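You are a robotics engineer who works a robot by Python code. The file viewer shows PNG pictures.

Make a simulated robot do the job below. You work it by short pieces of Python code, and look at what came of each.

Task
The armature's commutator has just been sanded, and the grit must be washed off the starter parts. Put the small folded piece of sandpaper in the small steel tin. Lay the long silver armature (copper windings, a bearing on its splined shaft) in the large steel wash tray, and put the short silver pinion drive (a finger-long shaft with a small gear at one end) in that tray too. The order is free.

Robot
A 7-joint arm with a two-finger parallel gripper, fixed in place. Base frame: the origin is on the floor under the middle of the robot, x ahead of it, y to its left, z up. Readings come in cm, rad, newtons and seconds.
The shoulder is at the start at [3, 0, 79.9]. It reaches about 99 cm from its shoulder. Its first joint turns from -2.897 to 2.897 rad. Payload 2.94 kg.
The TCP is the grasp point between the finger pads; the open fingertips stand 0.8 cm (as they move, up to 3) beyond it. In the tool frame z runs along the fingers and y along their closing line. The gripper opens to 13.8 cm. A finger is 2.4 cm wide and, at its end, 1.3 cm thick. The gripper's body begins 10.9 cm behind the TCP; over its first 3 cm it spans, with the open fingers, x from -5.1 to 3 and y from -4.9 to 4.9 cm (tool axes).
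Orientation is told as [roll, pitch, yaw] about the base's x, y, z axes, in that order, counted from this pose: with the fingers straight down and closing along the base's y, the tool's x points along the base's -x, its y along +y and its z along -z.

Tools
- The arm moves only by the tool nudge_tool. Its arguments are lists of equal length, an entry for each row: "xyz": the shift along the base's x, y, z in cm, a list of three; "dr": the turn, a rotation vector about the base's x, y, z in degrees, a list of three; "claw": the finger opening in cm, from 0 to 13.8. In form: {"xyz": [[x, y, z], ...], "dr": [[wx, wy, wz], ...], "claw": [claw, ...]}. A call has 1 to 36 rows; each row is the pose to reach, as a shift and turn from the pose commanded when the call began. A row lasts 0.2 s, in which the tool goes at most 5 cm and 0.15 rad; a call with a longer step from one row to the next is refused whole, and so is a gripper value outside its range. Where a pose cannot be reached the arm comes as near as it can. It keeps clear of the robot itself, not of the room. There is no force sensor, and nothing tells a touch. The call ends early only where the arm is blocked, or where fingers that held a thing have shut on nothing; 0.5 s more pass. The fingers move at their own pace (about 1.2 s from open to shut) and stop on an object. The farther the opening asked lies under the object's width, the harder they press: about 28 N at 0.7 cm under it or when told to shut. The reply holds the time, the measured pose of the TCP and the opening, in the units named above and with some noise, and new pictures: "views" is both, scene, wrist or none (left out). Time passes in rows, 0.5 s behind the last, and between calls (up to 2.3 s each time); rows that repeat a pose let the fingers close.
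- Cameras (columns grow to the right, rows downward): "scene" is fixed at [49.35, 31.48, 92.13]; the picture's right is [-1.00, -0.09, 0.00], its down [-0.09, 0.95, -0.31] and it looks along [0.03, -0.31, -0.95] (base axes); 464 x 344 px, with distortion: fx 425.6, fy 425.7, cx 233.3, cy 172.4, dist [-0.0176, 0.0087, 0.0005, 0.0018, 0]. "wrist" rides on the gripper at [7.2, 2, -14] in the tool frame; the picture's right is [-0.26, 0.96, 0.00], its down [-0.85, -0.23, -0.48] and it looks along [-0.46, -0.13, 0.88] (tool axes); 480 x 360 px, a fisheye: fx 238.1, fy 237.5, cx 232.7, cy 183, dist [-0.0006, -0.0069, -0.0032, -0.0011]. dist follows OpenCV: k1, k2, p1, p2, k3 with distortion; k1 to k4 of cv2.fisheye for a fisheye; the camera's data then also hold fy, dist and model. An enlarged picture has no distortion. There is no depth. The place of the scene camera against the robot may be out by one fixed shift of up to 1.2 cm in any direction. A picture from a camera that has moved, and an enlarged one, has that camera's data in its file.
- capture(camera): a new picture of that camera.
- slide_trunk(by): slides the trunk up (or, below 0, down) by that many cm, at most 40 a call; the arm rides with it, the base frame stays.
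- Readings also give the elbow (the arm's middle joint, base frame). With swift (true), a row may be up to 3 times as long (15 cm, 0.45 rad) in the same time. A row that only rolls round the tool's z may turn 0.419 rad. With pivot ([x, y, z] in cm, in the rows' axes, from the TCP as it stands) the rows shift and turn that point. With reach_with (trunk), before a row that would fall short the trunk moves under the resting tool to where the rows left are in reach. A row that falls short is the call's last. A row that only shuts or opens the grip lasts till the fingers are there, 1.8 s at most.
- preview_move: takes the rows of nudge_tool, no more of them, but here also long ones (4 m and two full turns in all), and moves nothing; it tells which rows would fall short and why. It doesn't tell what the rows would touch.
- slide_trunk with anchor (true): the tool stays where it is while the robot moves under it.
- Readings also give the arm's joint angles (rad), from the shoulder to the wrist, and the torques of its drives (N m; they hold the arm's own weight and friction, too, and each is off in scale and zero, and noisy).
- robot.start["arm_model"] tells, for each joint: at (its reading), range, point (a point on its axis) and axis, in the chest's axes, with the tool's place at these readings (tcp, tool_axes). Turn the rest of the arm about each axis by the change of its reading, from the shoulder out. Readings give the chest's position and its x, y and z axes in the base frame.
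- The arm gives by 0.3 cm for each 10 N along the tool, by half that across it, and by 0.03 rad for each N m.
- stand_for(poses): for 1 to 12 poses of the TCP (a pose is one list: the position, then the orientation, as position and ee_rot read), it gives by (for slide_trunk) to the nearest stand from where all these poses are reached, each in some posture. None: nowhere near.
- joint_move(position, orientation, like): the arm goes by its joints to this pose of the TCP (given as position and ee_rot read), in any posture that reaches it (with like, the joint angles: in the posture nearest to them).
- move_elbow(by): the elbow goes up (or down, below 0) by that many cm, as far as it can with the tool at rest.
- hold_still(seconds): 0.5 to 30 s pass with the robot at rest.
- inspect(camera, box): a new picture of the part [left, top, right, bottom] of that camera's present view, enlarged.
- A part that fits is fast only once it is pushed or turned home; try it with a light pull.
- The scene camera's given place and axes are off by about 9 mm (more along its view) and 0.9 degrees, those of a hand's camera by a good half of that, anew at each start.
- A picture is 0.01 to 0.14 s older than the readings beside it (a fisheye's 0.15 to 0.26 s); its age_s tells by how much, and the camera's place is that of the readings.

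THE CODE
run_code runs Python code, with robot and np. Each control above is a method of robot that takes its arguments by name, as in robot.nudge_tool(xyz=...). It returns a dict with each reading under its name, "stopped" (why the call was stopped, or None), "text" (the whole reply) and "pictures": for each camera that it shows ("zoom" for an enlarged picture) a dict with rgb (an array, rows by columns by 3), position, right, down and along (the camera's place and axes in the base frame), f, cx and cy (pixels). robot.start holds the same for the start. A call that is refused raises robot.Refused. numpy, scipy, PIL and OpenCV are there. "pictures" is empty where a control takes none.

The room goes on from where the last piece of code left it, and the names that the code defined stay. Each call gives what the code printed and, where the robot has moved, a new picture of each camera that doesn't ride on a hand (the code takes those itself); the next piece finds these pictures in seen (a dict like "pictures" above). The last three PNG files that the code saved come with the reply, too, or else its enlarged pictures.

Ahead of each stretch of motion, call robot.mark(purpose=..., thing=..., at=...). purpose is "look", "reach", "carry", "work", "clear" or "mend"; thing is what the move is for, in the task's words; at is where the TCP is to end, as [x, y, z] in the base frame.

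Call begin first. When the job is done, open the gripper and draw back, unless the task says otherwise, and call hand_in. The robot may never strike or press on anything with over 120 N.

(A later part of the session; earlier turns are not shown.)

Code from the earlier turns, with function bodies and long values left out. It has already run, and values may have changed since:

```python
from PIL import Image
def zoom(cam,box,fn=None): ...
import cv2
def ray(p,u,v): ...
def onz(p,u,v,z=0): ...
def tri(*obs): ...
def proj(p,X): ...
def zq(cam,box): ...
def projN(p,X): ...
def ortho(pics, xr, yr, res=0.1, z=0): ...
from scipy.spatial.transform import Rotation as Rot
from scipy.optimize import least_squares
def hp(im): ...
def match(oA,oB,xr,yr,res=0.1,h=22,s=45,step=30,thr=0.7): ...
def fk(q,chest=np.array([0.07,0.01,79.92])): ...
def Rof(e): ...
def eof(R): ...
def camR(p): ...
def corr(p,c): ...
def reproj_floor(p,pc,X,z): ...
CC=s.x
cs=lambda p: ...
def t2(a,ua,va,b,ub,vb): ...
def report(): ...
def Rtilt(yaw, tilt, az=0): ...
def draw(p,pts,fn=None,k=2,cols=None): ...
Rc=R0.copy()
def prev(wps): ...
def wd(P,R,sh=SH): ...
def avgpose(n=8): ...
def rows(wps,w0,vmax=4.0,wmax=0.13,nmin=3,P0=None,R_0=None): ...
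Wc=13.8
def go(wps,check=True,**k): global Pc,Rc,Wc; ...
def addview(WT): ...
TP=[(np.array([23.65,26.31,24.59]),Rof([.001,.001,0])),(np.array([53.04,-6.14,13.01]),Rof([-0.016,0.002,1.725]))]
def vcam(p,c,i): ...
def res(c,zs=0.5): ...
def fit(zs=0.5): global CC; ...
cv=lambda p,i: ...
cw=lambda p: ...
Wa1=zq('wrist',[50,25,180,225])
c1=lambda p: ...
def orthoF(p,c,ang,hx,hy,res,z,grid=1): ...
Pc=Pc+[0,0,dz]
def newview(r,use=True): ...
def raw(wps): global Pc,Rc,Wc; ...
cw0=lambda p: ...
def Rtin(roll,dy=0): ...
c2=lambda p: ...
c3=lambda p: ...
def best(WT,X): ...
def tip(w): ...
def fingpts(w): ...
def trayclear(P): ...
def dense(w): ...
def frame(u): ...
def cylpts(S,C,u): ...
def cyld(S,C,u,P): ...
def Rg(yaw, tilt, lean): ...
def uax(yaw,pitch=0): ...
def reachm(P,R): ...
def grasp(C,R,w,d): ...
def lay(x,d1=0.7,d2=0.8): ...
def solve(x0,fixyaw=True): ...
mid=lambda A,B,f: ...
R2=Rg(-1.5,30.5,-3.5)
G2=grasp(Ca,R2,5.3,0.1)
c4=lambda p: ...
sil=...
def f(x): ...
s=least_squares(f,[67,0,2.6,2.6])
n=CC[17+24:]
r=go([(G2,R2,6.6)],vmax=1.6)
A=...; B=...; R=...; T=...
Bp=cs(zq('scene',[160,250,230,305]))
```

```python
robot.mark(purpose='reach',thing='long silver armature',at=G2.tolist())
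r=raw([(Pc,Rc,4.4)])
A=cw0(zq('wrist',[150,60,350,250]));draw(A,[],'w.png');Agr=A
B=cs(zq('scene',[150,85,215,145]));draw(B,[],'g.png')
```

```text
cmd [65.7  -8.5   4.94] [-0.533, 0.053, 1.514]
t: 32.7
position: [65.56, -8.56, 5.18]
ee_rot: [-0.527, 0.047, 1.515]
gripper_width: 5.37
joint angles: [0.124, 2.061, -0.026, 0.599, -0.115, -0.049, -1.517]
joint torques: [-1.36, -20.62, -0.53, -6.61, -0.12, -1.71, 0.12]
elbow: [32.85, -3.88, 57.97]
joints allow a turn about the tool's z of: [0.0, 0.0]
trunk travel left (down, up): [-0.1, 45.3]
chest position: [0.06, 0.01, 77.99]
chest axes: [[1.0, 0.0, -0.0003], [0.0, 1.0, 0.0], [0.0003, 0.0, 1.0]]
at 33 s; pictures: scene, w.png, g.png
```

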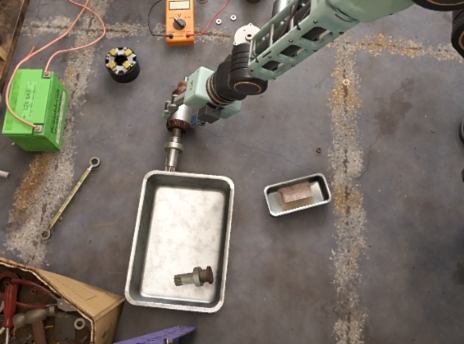

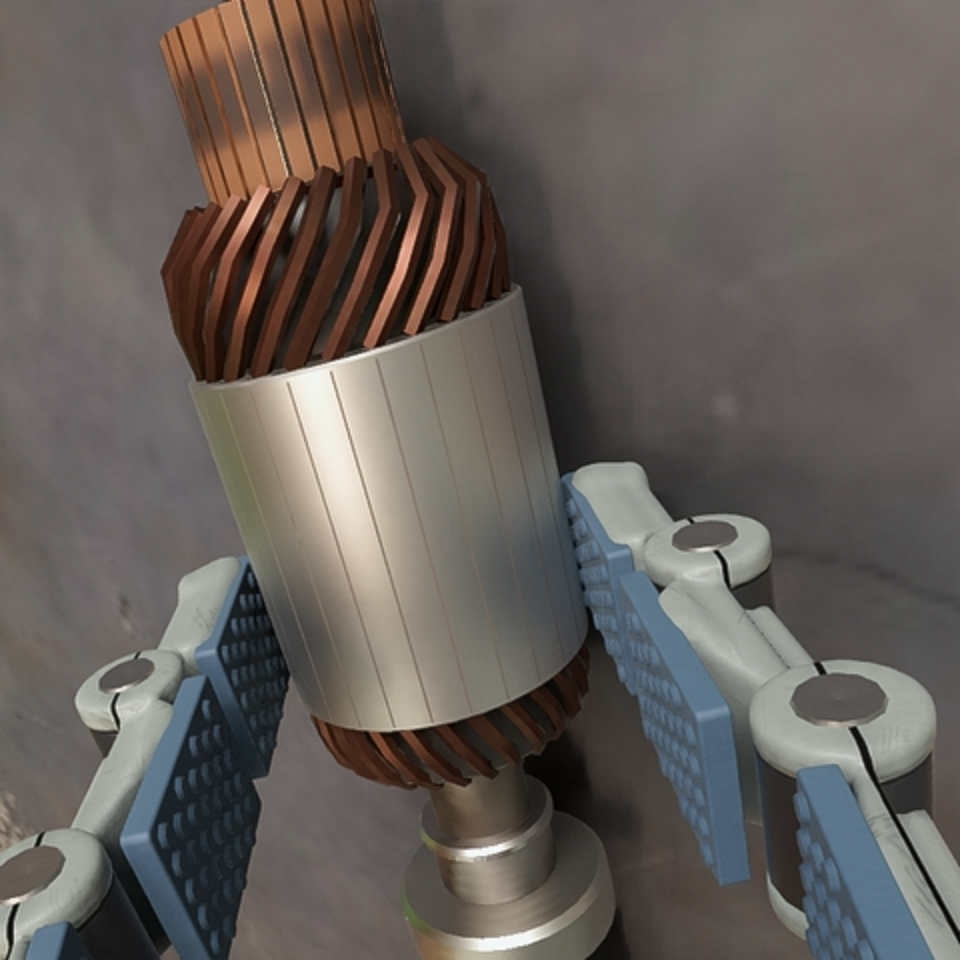

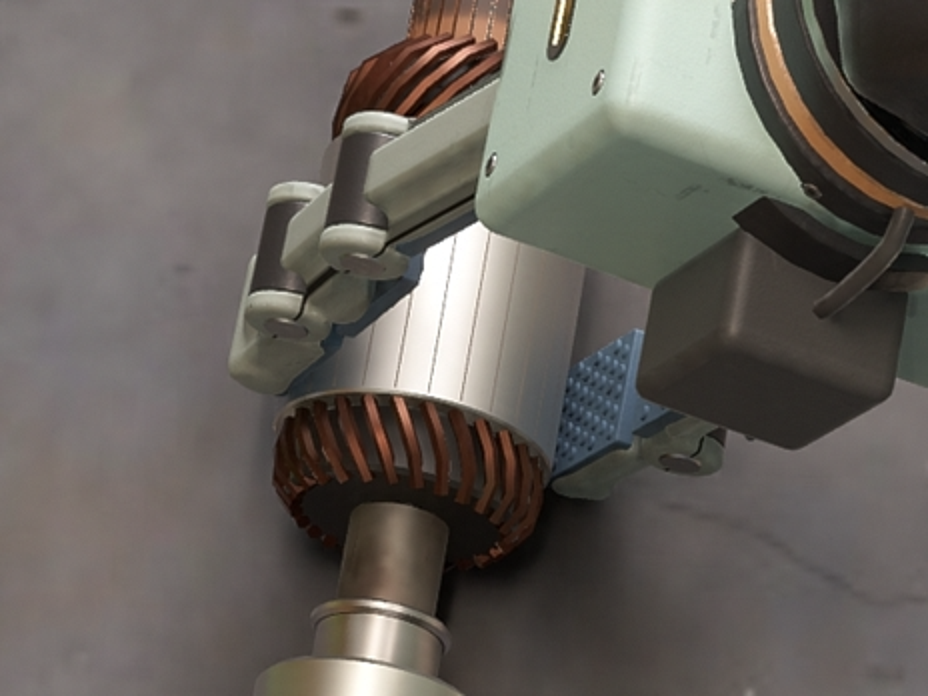

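```python
def pose(C,R,L,dz=-0.12): return np.array(C,float)-L*R[:,2]+[0,0,dz]
wp=[]
for C,yw,tl in (((66.2,-8.9,3.2),-2.5,30),((61.3,-9.55,3.2),-16,22),((60.5,-9.6,2.68),-18,21)):
    R=Rg(yw,tl,-3.5);wp.append((pose(C,R,2.93),R,4.4))
robot.mark(purpose='carry',thing='long silver armature',at=wp[-1][0].tolist())
r=go(wp,vmax=1.3,wmax=0.06)
if r:
    A=cw0(zq('wrist',[150,60,350,250]));draw(A,[],'w.png')
    B=cs(zq('scene',[140,70,260,185]));draw(B,[],'g.png')
    Image.fromarray(orthoF(B,(60.5,-9.6),-18,6,15,0.03,2.68)).save('a.png')
```

```text
9 rows; cmd [59.56 -9.11  5.29] [-0.367, 0.057, 1.235]
t: 35.6
position: [59.72, -9.05, 5.49]
ee_rot: [-0.367, 0.059, 1.235]
gripper_width: 5.37
joint angles: [-0.049, 1.941, -0.25, 0.859, 0.204, 0.031, -1.272]
joint torques: [-1.1, -24.26, -3.92, -6.17, -0.04, -1.83, 0.09]
elbow: [35.51, 0.85, 61.93]
joints allow a turn about the tool's z of: [5.236, -3.142]
trunk travel left (down, up): [-0.1, 45.3]
chest position: [0.14, 0.06, 78.04]
chest axes: [[1.0, 0.0, -0.0012], [0.0, 1.0, 0.0002], [0.0012, -0.0002, 1.0]]
at 36 s; pictures: scene, w.png, g.png, a.png
```

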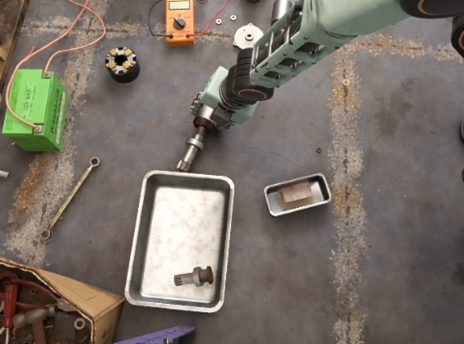

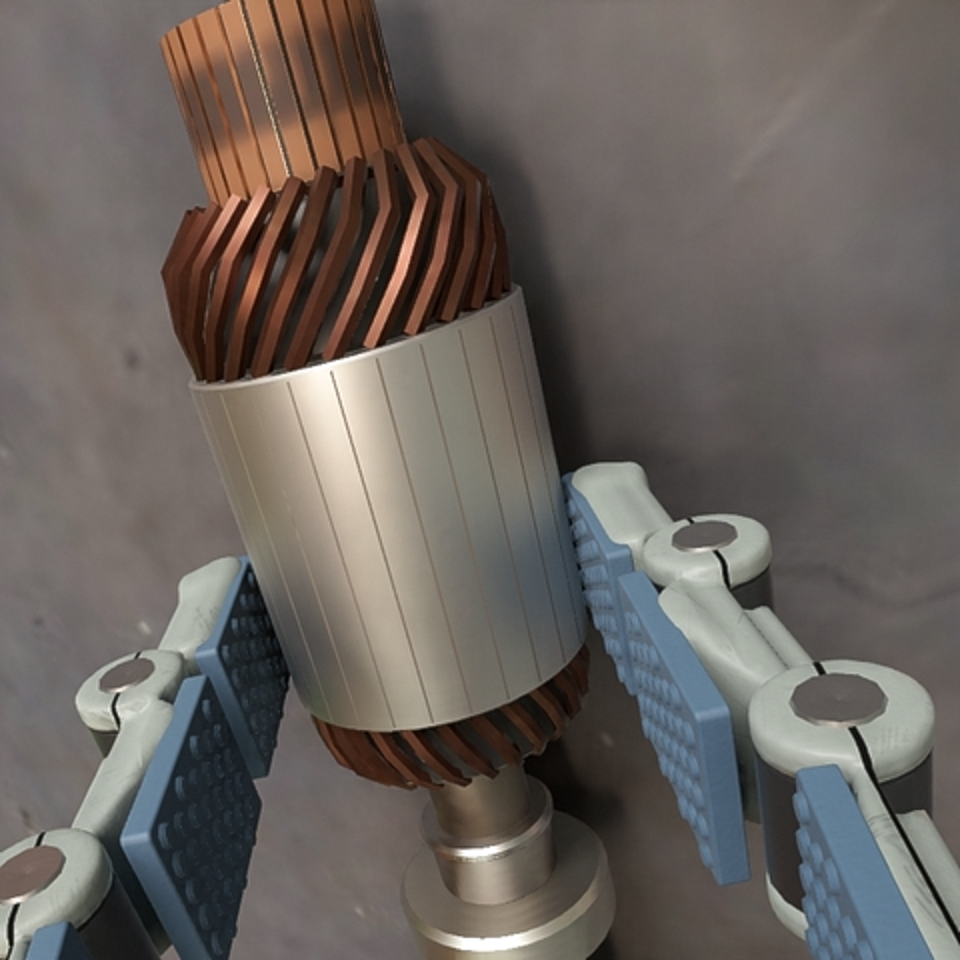

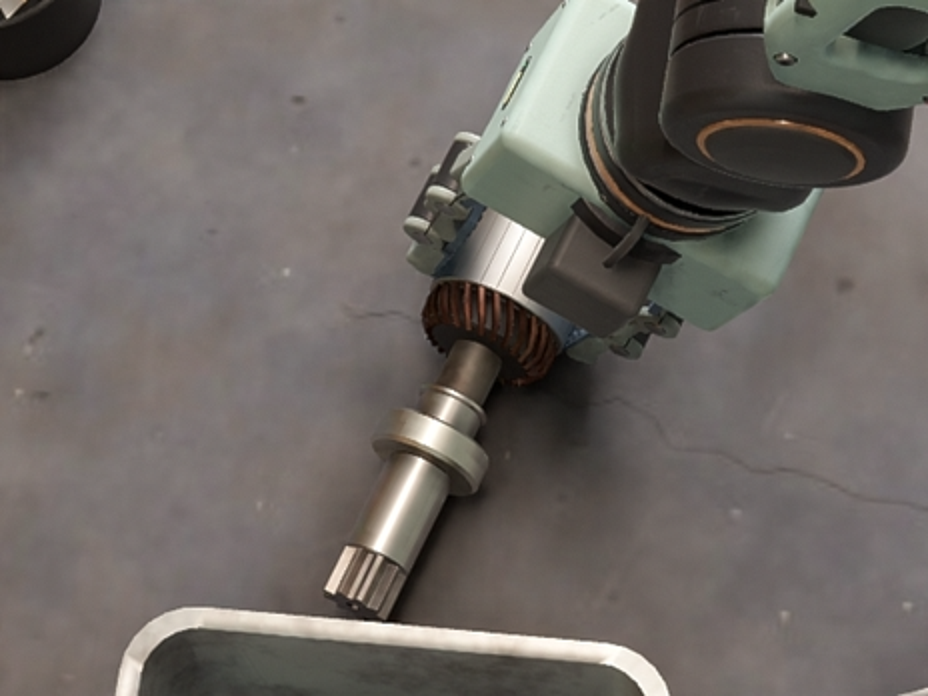

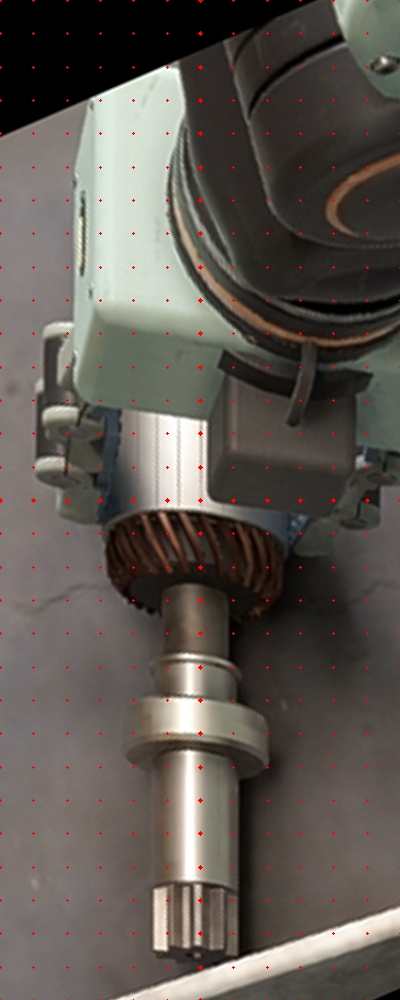

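```python
def slip(A):
    out=[]
    for (u,v) in ((165,130),(225,380),(245,435),(140,50)):
        a=cv2.cvtColor(Agr['rgb'],cv2.COLOR_RGB2GRAY).astype(np.float32)[v-28:v+28,u-40:u+40];b=cv2.cvtColor(A['rgb'],cv2.COLOR_RGB2GRAY).astype(np.float32)[v-28:v+28,u-40:u+40]
        out.append(cv2.phaseCorrelate(a.copy(),b.copy(),cv2.createHanningWindow((80,56),cv2.CV_32F))[0])
    print('slip mm',(np.array(out)*150/A['f']).round(2).tolist())
slip(A)
def lay2(x): return lay(np.r_[58.65,25.35,10.3,.5,-2.4,x,-0.35],d2=-0.2)[4:]
for x in ([61.7,16.2,-3.0,2.2],[61.7,16.2,-3.0,2.5],[61.4,16.0,-3.1,2.3],[61.3,16.0,-3.2,2.2],[61.6,16.2,-2.8,2.3]):
    print(x,lay2(np.array(x)))
```

```text
slip mm [[0.19, -0.19], [0.05, 0.03], [0.08, 0.1], [0.03, -0.11]]
[61.7, 16.2, -3.0, 2.2] [ 1.6   2.44 -3.63  1.02  1.73  0.94  1.83]
[61.7, 16.2, -3.0, 2.5] [ 1.43  2.02 -3.49  1.02  1.73  0.94  1.73]
[61.4, 16.0, -3.1, 2.3] [ 1.3   2.3  -3.34  0.88  1.87  1.08  1.86]
[61.3, 16.0, -3.2, 2.2] [ 1.28  2.44 -3.52  0.99  1.75  1.11  1.84]
[61.6, 16.2, -2.8, 2.3] [ 1.38  2.3  -2.95  0.81  2.37  0.86  1.88]
at 36 s; pictures: none, as the robot has not moved
```

```python
Cn=np.array([60.55,-9.55,2.66]);R3=Rg(-18,17,12);L3=tip(5.3)-0.85
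G3=pose(Cn,R3,L3,-0.2)
robot.mark(purpose='carry',thing='long silver armature',at=(Pc-[0,0,0.2]).tolist())
r=raw([(Pc-[0,0,0.2],Rc,4.4)])
robot.mark(purpose='reach',thing='long silver armature',at=G3.tolist())
P0,Ra=Pc.copy(),Rc.copy()
r=raw([(P0,Ra,6.5)]+[(P0+(G3-P0)*f,mid(Ra,R3,f),6.5) for f in (.17,.52,.85,1)])
A=cw0(zq('wrist',[150,60,350,250]));draw(A,[],'w.png')
B=cs(zq('scene',[140,70,260,185]));draw(B,[],'g.png')
Image.fromarray(orthoF(B,(60.5,-9.6),-18,6,15,0.03,2.68)).save('a.png')
T,R=np.array(r['position']),Rof(r['ee_rot']);print(R.T@(np.array([60.6,-9.55,2.66])-T))
```

```text
cmd [59.56 -9.11  5.09] [-0.367, 0.057, 1.235]
t: 36.1
position: [59.62, -9.13, 5.4]
ee_rot: [-0.369, 0.057, 1.237]
gripper_width: 5.37
joint angles: [-0.047, 1.943, -0.248, 0.857, 0.202, 0.028, -1.272]
joint torques: [-0.37, -23.38, -3.41, -6.09, -0.18, -1.9, 0.1]
elbow: [35.5, 0.77, 61.79]
joints allow a turn about the tool's z of: [5.236, -2.967]
trunk travel left (down, up): [-0.1, 45.3]
chest position: [0.13, 0.06, 78.04]
chest axes: [[1.0, 0.0, -0.001], [0.0, 1.0, 0.0002], [0.001, -0.0002, 1.0]]
cmd [59.91 -9.76  4.25] [-0.303, -0.2, 1.319]
t: 37.8
position: [60.2, -9.89, 4.38]
ee_rot: [-0.307, -0.193, 1.317]
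gripper_width: 6.57
joint angles: [0.412, 2.026, 0.339, 0.688, -0.141, 0.175, -1.752]
joint torques: [-1.42, -17.58, 1.2, -3.34, -0.09, -0.27, 0.08]
elbow: [31.7, -11.2, 59.43]
joints allow a turn about the tool's z of: [5.585, -1.571]
trunk travel left (down, up): [-0.1, 45.3]
chest position: [-0.12, 0.08, 78.03]
chest axes: [[1.0, -0.0001, 0.0], [0.0001, 1.0, 0.0], [0.0, 0.0, 1.0]]
[-0.09  0.25  1.78]
at 38 s; pictures: scene, w.png, g.png, a.png
```

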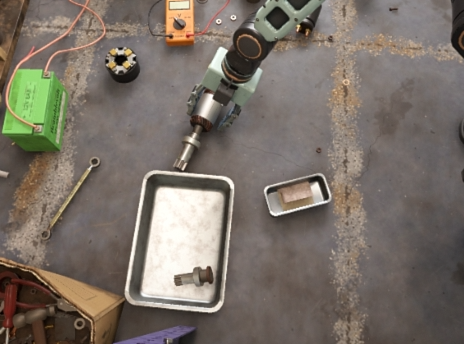

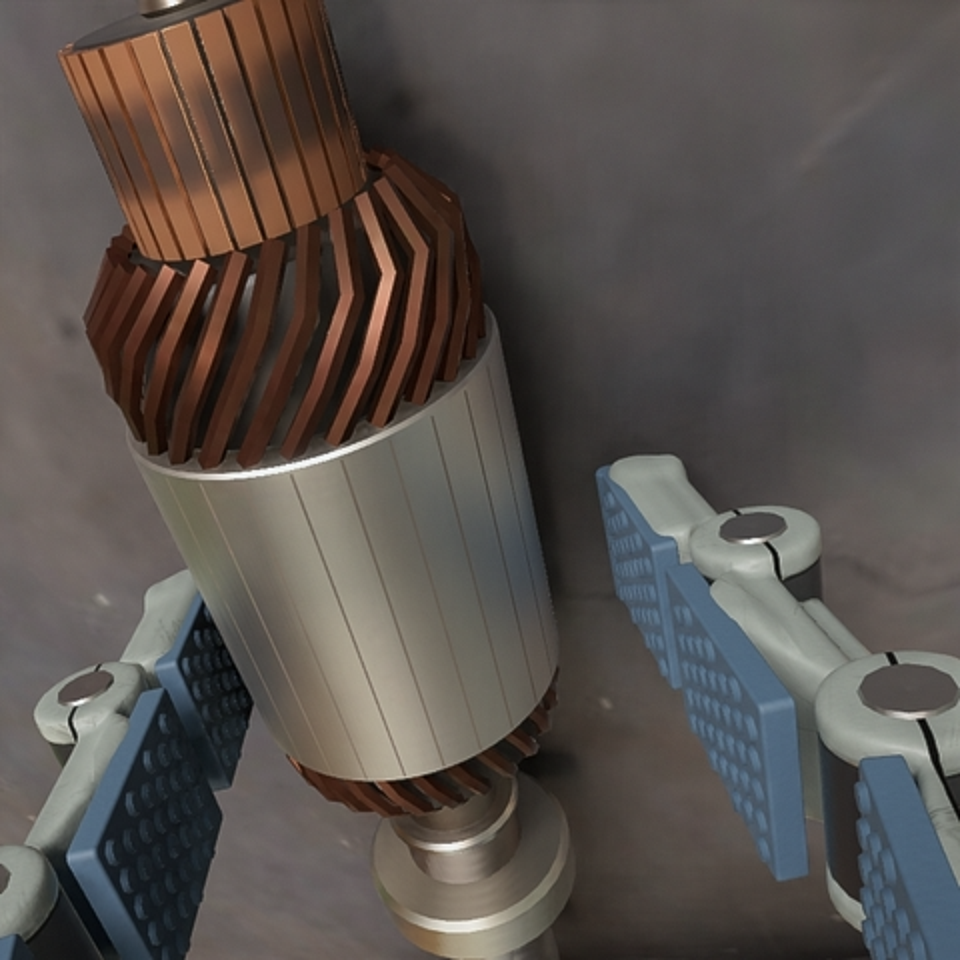

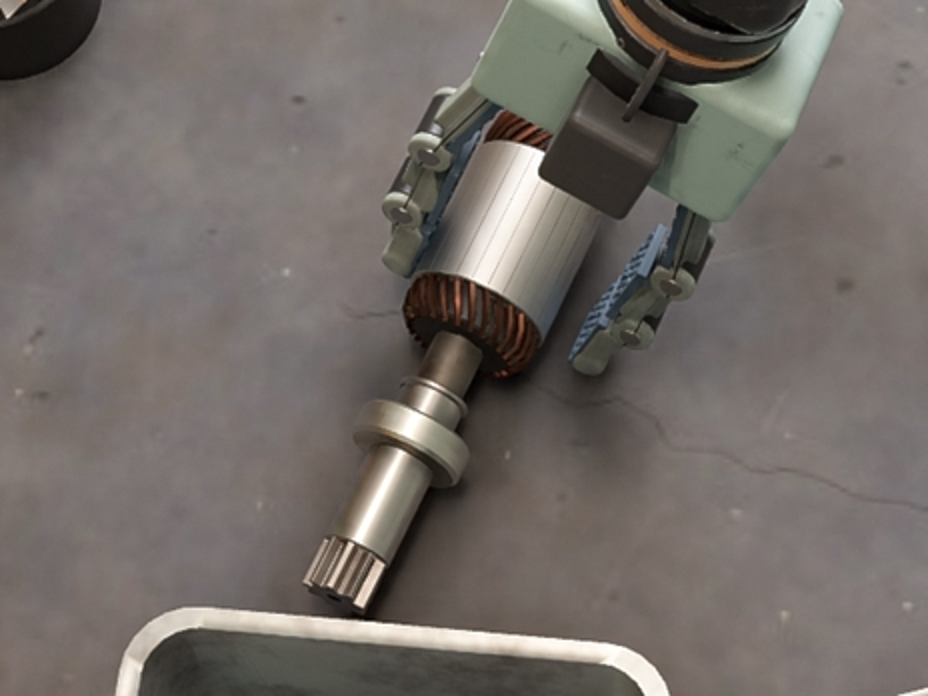

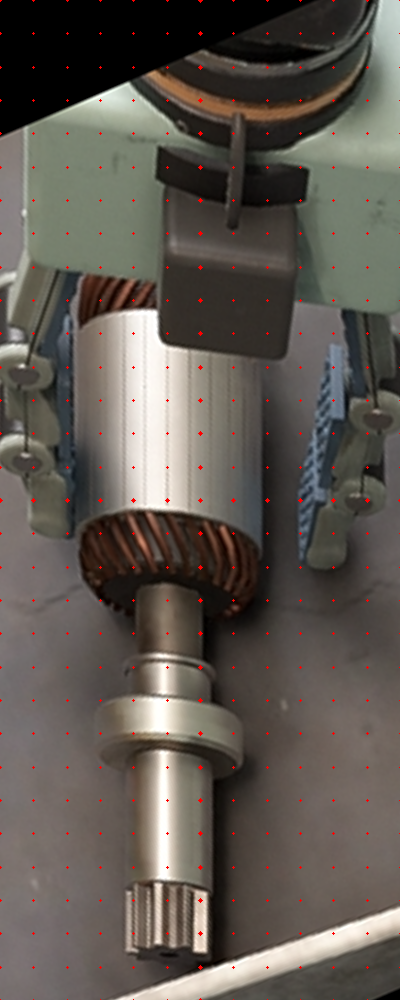

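```python
sh=0.5*np.array([0.951,-0.309,0.05])
robot.mark(purpose='reach',thing='long silver armature',at=(Pc+sh).tolist())
r=raw([(Pc+sh*0.7,Rc,6.1),(Pc+sh,Rc,5.6),(Pc+sh,Rc,4.3)])
A=cw0(zq('wrist',[150,60,350,250]));draw(A,[],'w.png');Agr=A
B=cs(zq('scene',[140,70,260,185]))
Image.fromarray(orthoF(B,(61.37,-9.88),-18,6,15,0.03,2.68)).save('a.png')
T,R=np.array(r['position']),Rof(r['ee_rot']);print(R.T@(np.array([61.37,-9.88,2.66])-T))
Tg,Rgm=T,R
```

```text
cmd [60.38 -9.91  4.28] [-0.303, -0.2, 1.319]
t: 38.9
position: [60.59, -9.91, 4.56]
ee_rot: [-0.309, -0.196, 1.316]
gripper_width: 5.37
joint angles: [0.412, 2.039, 0.351, 0.654, -0.143, 0.192, -1.759]
joint torques: [-1.45, -15.27, 0.97, -2.25, -0.1, 0.4, 0.11]
elbow: [31.57, -11.25, 58.81]
joints allow a turn about the tool's z of: [5.585, -1.396]
trunk travel left (down, up): [-0.1, 45.3]
chest position: [-0.13, 0.08, 78.03]
chest axes: [[1.0, 0.0, 0.0003], [0.0, 1.0, -0.0001], [-0.0003, 0.0001, 1.0]]
[ 0.15 -0.13  2.04]
at 39 s; pictures: scene, w.png, a.png
```

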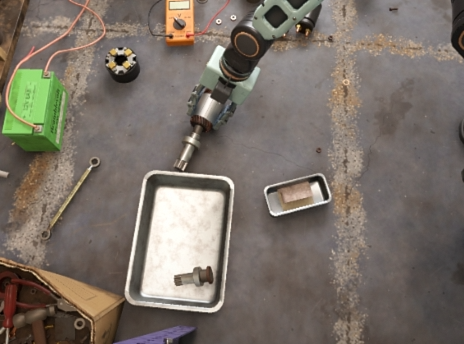

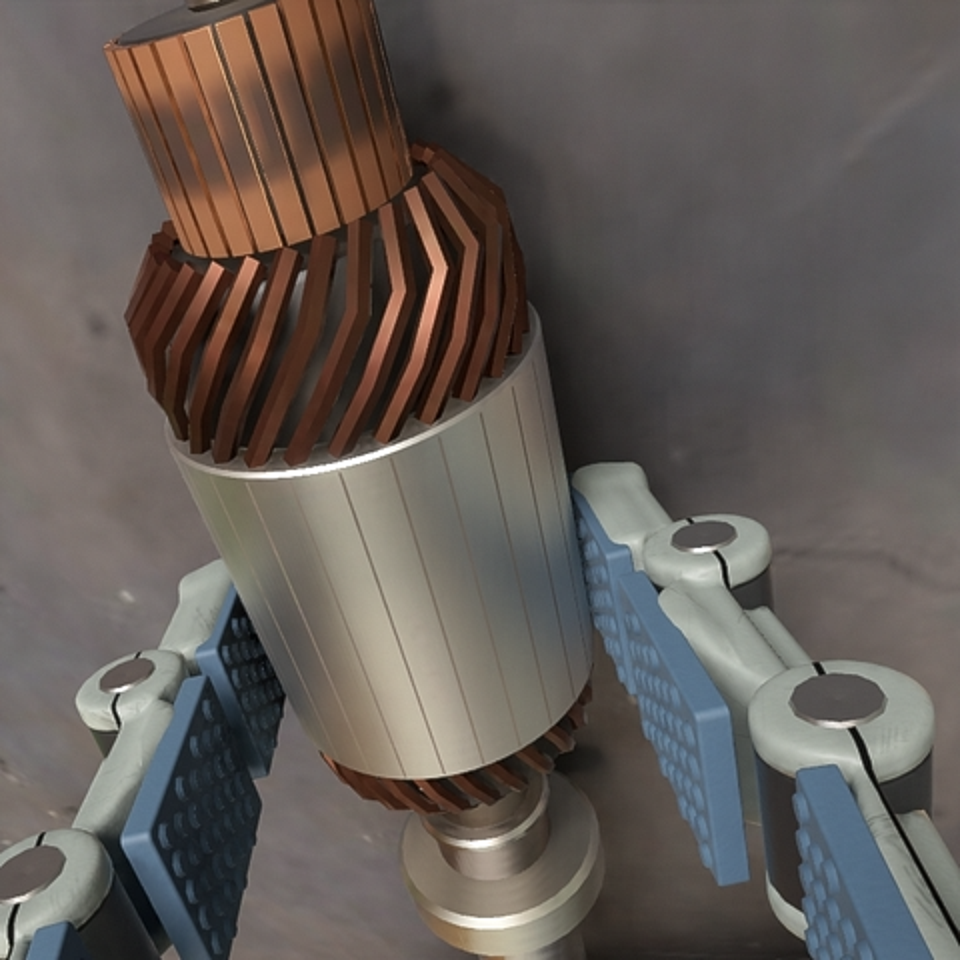

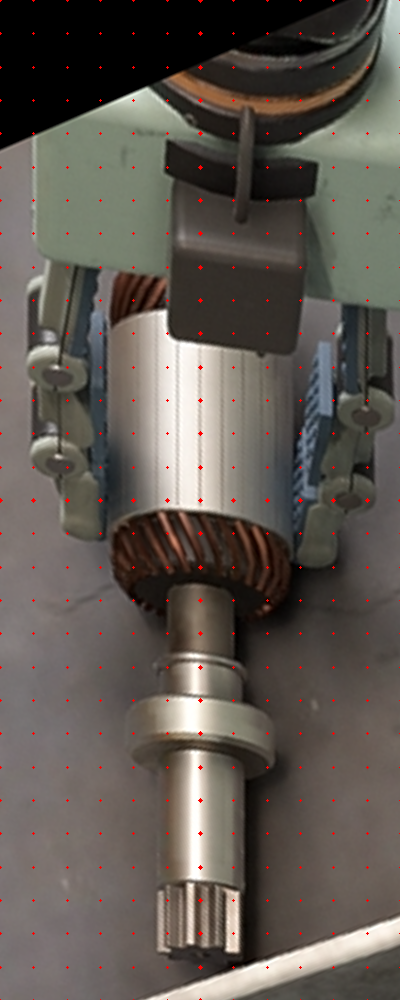

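```python
cl=np.array([0.1,-0.05,2.02])
R4=Rg(-30,17.5,12);Cf=np.array([61.8,16.3,2.78])
print(lay(np.r_[58.65,25.35,10.3,.5,-2.4,61.8,16.3,-3,1.75,1.2],d2=0.75)[4:])
off=np.array([-0.15,0.03,-0.1])
ps=lambda C,R:np.array(C,float)-R@cl+off
Ra,Rb=Rg(-18.5,17,12),Rg(-23,17,12)
robot.mark(purpose='carry',thing='long silver armature',at=ps(Cf,R4).tolist())
r=go([(ps([61.3,-10.0,7.6],Ra),Ra,Wc),(ps([61.3,-4,10.8],Rb),Rb,Wc),(ps([61.7,12.5,10.6],R4),R4,Wc),(ps(Cf+[0,0,5.7],R4),R4,Wc)],vmax=2.6)
if r:
    A=cw0(zq('wrist',[150,60,350,250]));slip(A)
    A=cw0(zq('wrist',[60,10,420,330]));draw(A,[],'w.png')
    B=cs(zq('scene',[105,160,255,320]));draw(B,[],'g.png')
    T,R=np.array(r['position']),Rof(r['ee_rot']);C=T+R@cl;print(C)
    Image.fromarray(orthoF(B,Cf,-30,6,15,0.03,C[2])).save('a.png')
```

```text
[1.43 0.98 0.92 1.15 1.6  0.89 2.33]
16 rows; cmd [60.93 16.38 10.27] [-0.312, -0.2, 1.111]
t: 42.5
position: [61.03, 16.27, 10.41]
ee_rot: [-0.315, -0.202, 1.11]
gripper_width: 5.37
joint angles: [-0.396, 1.792, -0.143, 0.977, 0.464, 0.023, -1.091]
joint torques: [-0.95, -26.55, -2.69, -6.68, -0.14, -2.01, 0.08]
elbow: [34.95, 12.68, 67.13]
joints allow a turn about the tool's z of: [4.887, -3.491]
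trunk travel left (down, up): [-0.1, 45.3]
chest position: [0.06, 0.01, 78.08]
chest axes: [[1.0, 0.0, -0.0012], [0.0, 1.0, -0.0003], [0.0012, 0.0003, 1.0]]
slip mm [[0.07, 0.01], [-0.03, 0.01], [0.03, 0.12], [-0.1, 1.46]]
[61.76 16.23  8.52]
at 43 s; pictures: scene, w.png, g.png, a.png
```

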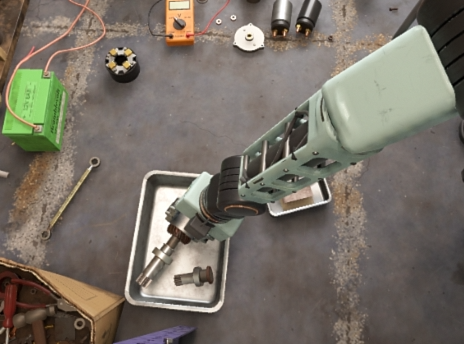

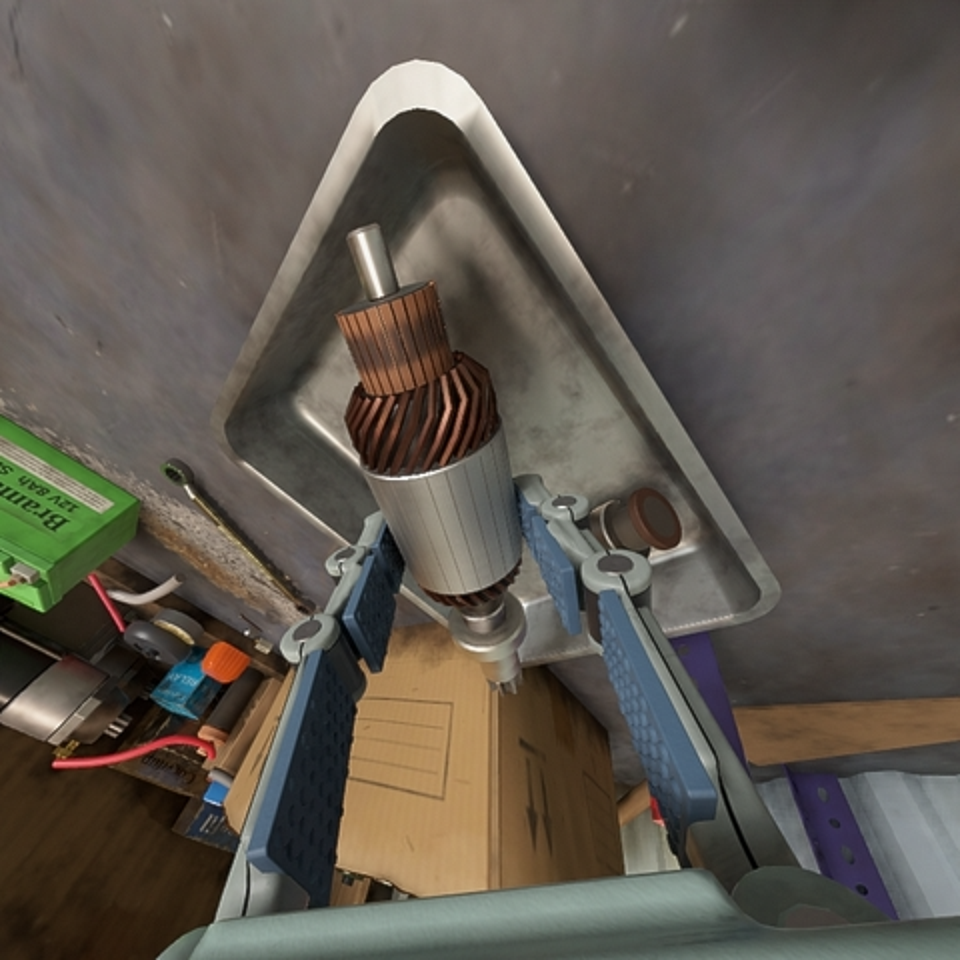

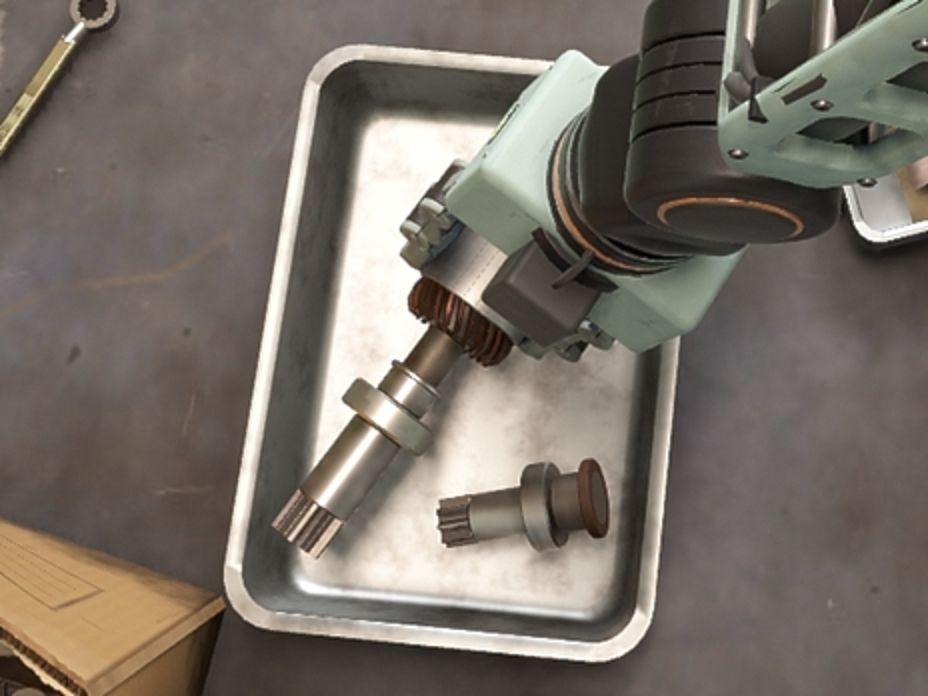

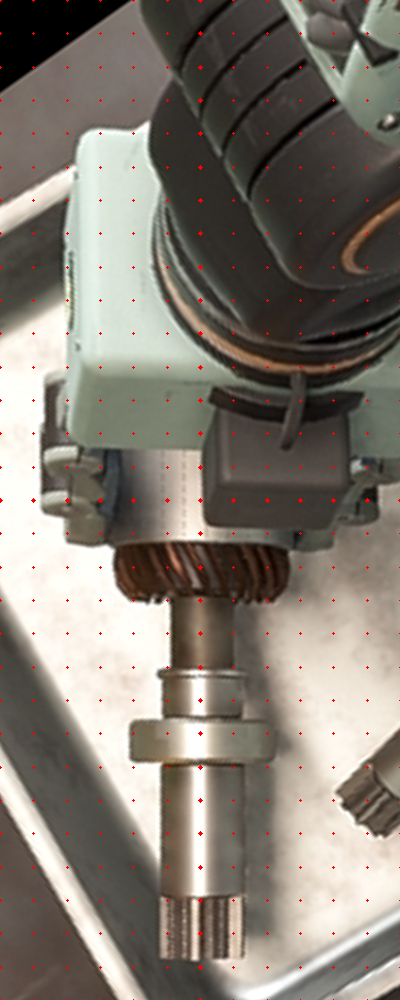

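```python
Q=Pc+[0.08,0.12,-5.9]
robot.mark(purpose='carry',thing='long silver armature',at=Q.tolist())
r=go([(Q,R4,Wc)],vmax=1.6)
if r:
    A=cw0(zq('wrist',[60,10,420,330]));draw(A,[],'w.png')
    B=cs(zq('scene',[105,160,255,320]));draw(B,[],'g.png')
    T,R=np.array(r['position']),Rof(r['ee_rot']);C=T+R@cl;print(C)
```

```text
7 rows; cmd [61.01 16.5   4.37] [-0.312, -0.2, 1.111]
t: 44.2
position: [61.19, 16.54, 4.79]
ee_rot: [-0.308, -0.196, 1.11]
gripper_width: 5.37
joint angles: [-0.431, 2.037, -0.291, 0.616, 0.508, 0.164, -0.96]
joint torques: [-1.39, -22.13, -1.85, -5.94, -0.13, -1.74, 0.05]
elbow: [31.15, 11.64, 59.02]
joints allow a turn about the tool's z of: [4.014, -2.967]
trunk travel left (down, up): [-0.1, 45.3]
chest position: [0.01, -0.01, 78.11]
chest axes: [[1.0, 0.0, -0.0003], [0.0, 1.0, -0.0001], [0.0003, 0.0001, 1.0]]
[61.9  16.49  2.9 ]
at 44 s; pictures: scene, w.png, g.png
```

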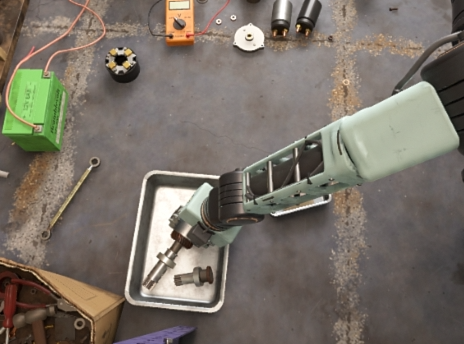

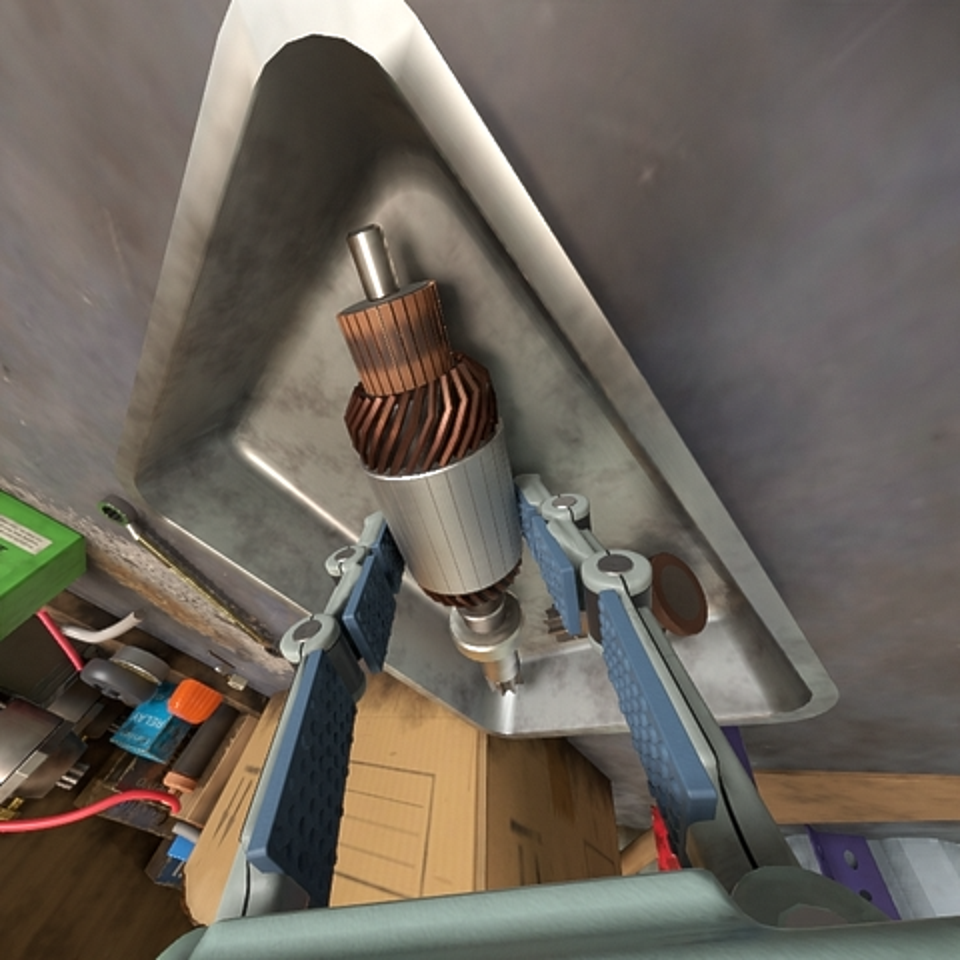

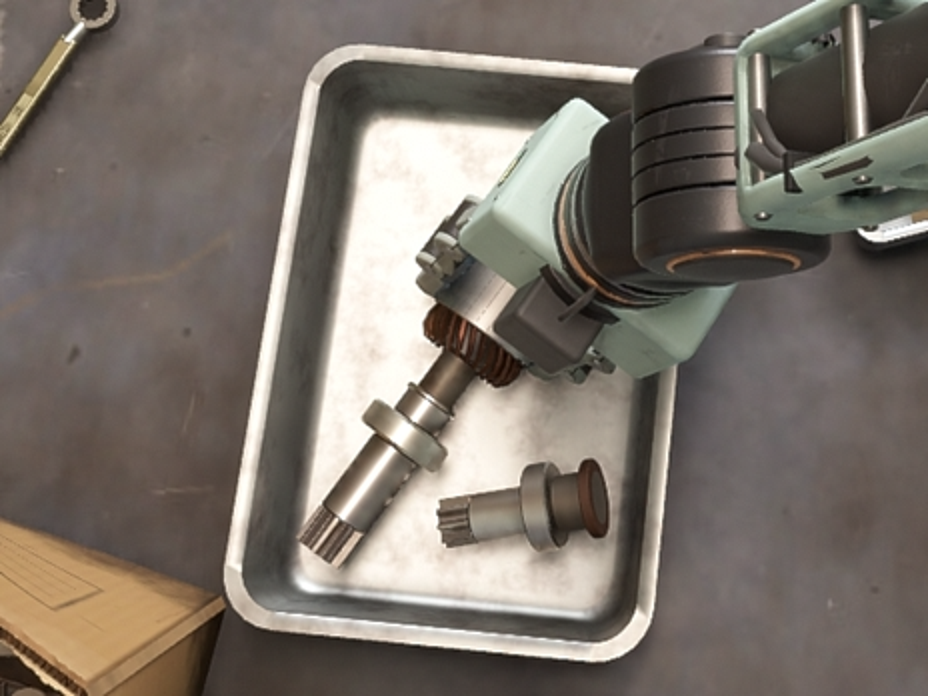

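```python
E=np.array([47,13,22.])
robot.mark(purpose='clear',thing='long silver armature',at=E.tolist())
r=raw([(Pc-[0,0,0.08],Rc,5.5),(Pc-[0,0,0.08],Rc,6.5)])
r=go([(Pc-6.5*R4[:,2],R4,6.9),(E,Rg(-30,8,5),9)],vmax=3.2)
B=cs(zq('scene',[105,160,255,320]));draw(B,[],'g.png')
draw(zq('scene',[255,160,340,225]),[],'a.png')
Image.fromarray(robot.capture(camera='wrist')['pictures']['wrist']['rgb']).resize((960,720),Image.LANCZOS).save('w.png')
```

```text
cmd [61.01 16.5   4.29] [-0.312, -0.2, 1.111]
t: 44.9
position: [61.17, 16.63, 4.56]
ee_rot: [-0.313, -0.2, 1.11]
gripper_width: 6.47
joint angles: [-0.433, 2.065, -0.314, 0.569, 0.511, 0.183, -0.939]
joint torques: [-0.6, -17.73, -1.78, -3.58, -0.15, -0.53, 0.02]
elbow: [30.49, 11.56, 57.89]
joints allow a turn about the tool's z of: [4.014, -2.967]
trunk travel left (down, up): [-0.1, 45.3]
chest position: [-0.08, -0.01, 78.09]
chest axes: [[1.0, 0.0, 0.0002], [0.0, 1.0, 0.0], [-0.0002, 0.0, 1.0]]
10 rows; cmd [47. 13. 22.] [-0.14, -0.086, 1.059]
t: 48.0
position: [46.88, 12.95, 22.11]
ee_rot: [-0.142, -0.085, 1.061]
gripper_width: 8.97
joint angles: [-0.333, 1.321, -0.019, 1.754, 0.356, -0.096, -1.082]
joint torques: [-0.86, -17.93, -0.62, -0.82, -0.18, -0.46, 0.11]
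elbow: [36.68, 11.56, 83.57]
joints allow a turn about the tool's z of: [5.934, -4.363]
trunk travel left (down, up): [-0.1, 45.3]
chest position: [-0.07, -0.01, 78.08]
chest axes: [[1.0, 0.0, 0.0], [0.0, 1.0, 0.0], [0.0, 0.0, 1.0]]
at 48 s; pictures: scene, g.png, a.png, w.png
```

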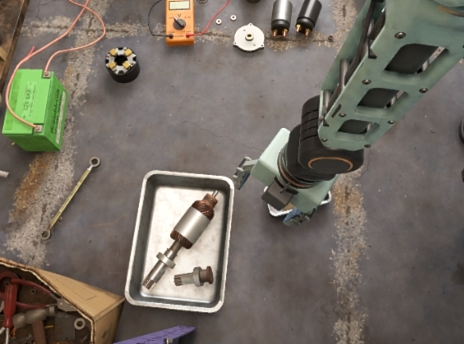

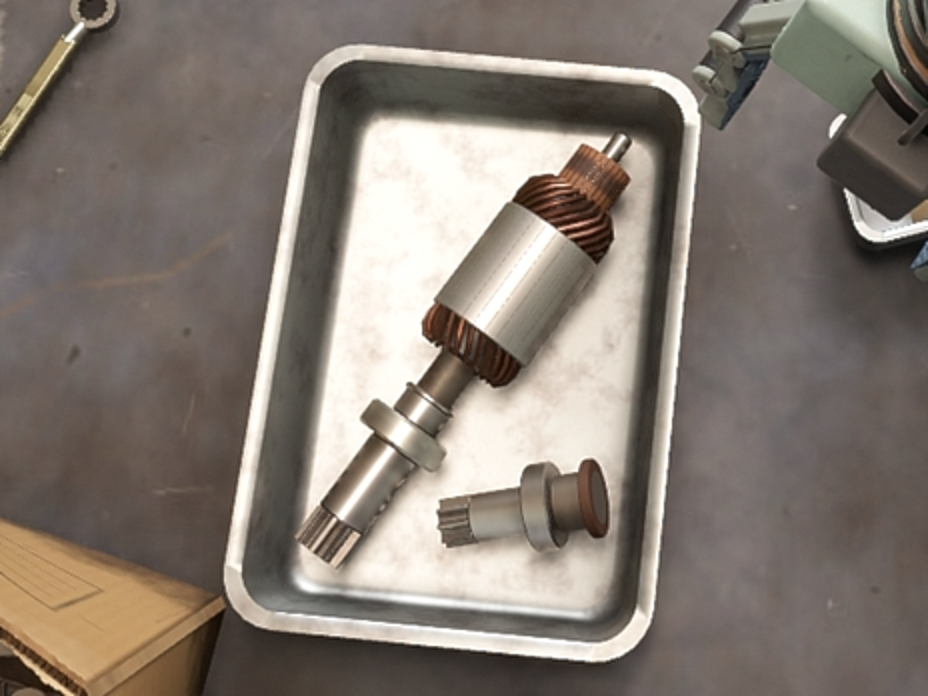

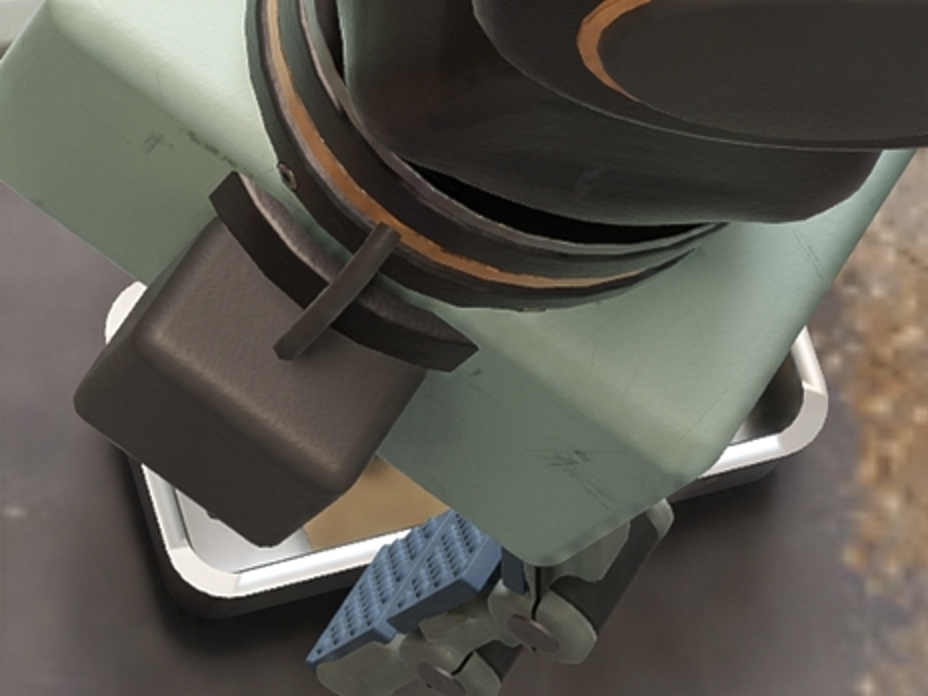

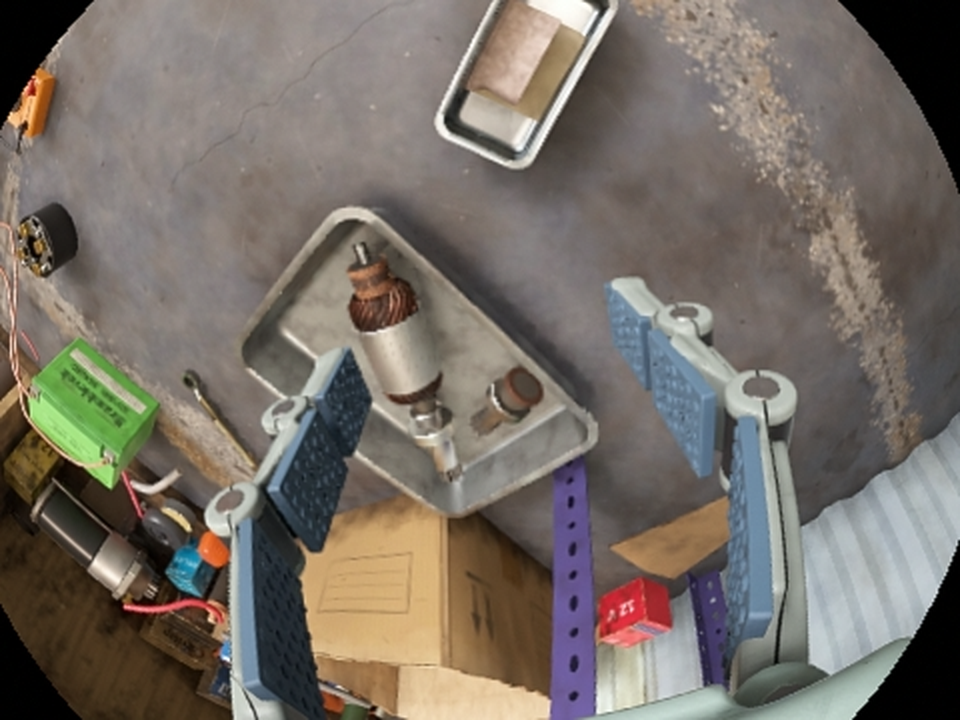

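Request:
hand_in()

```text
Handed in.
```

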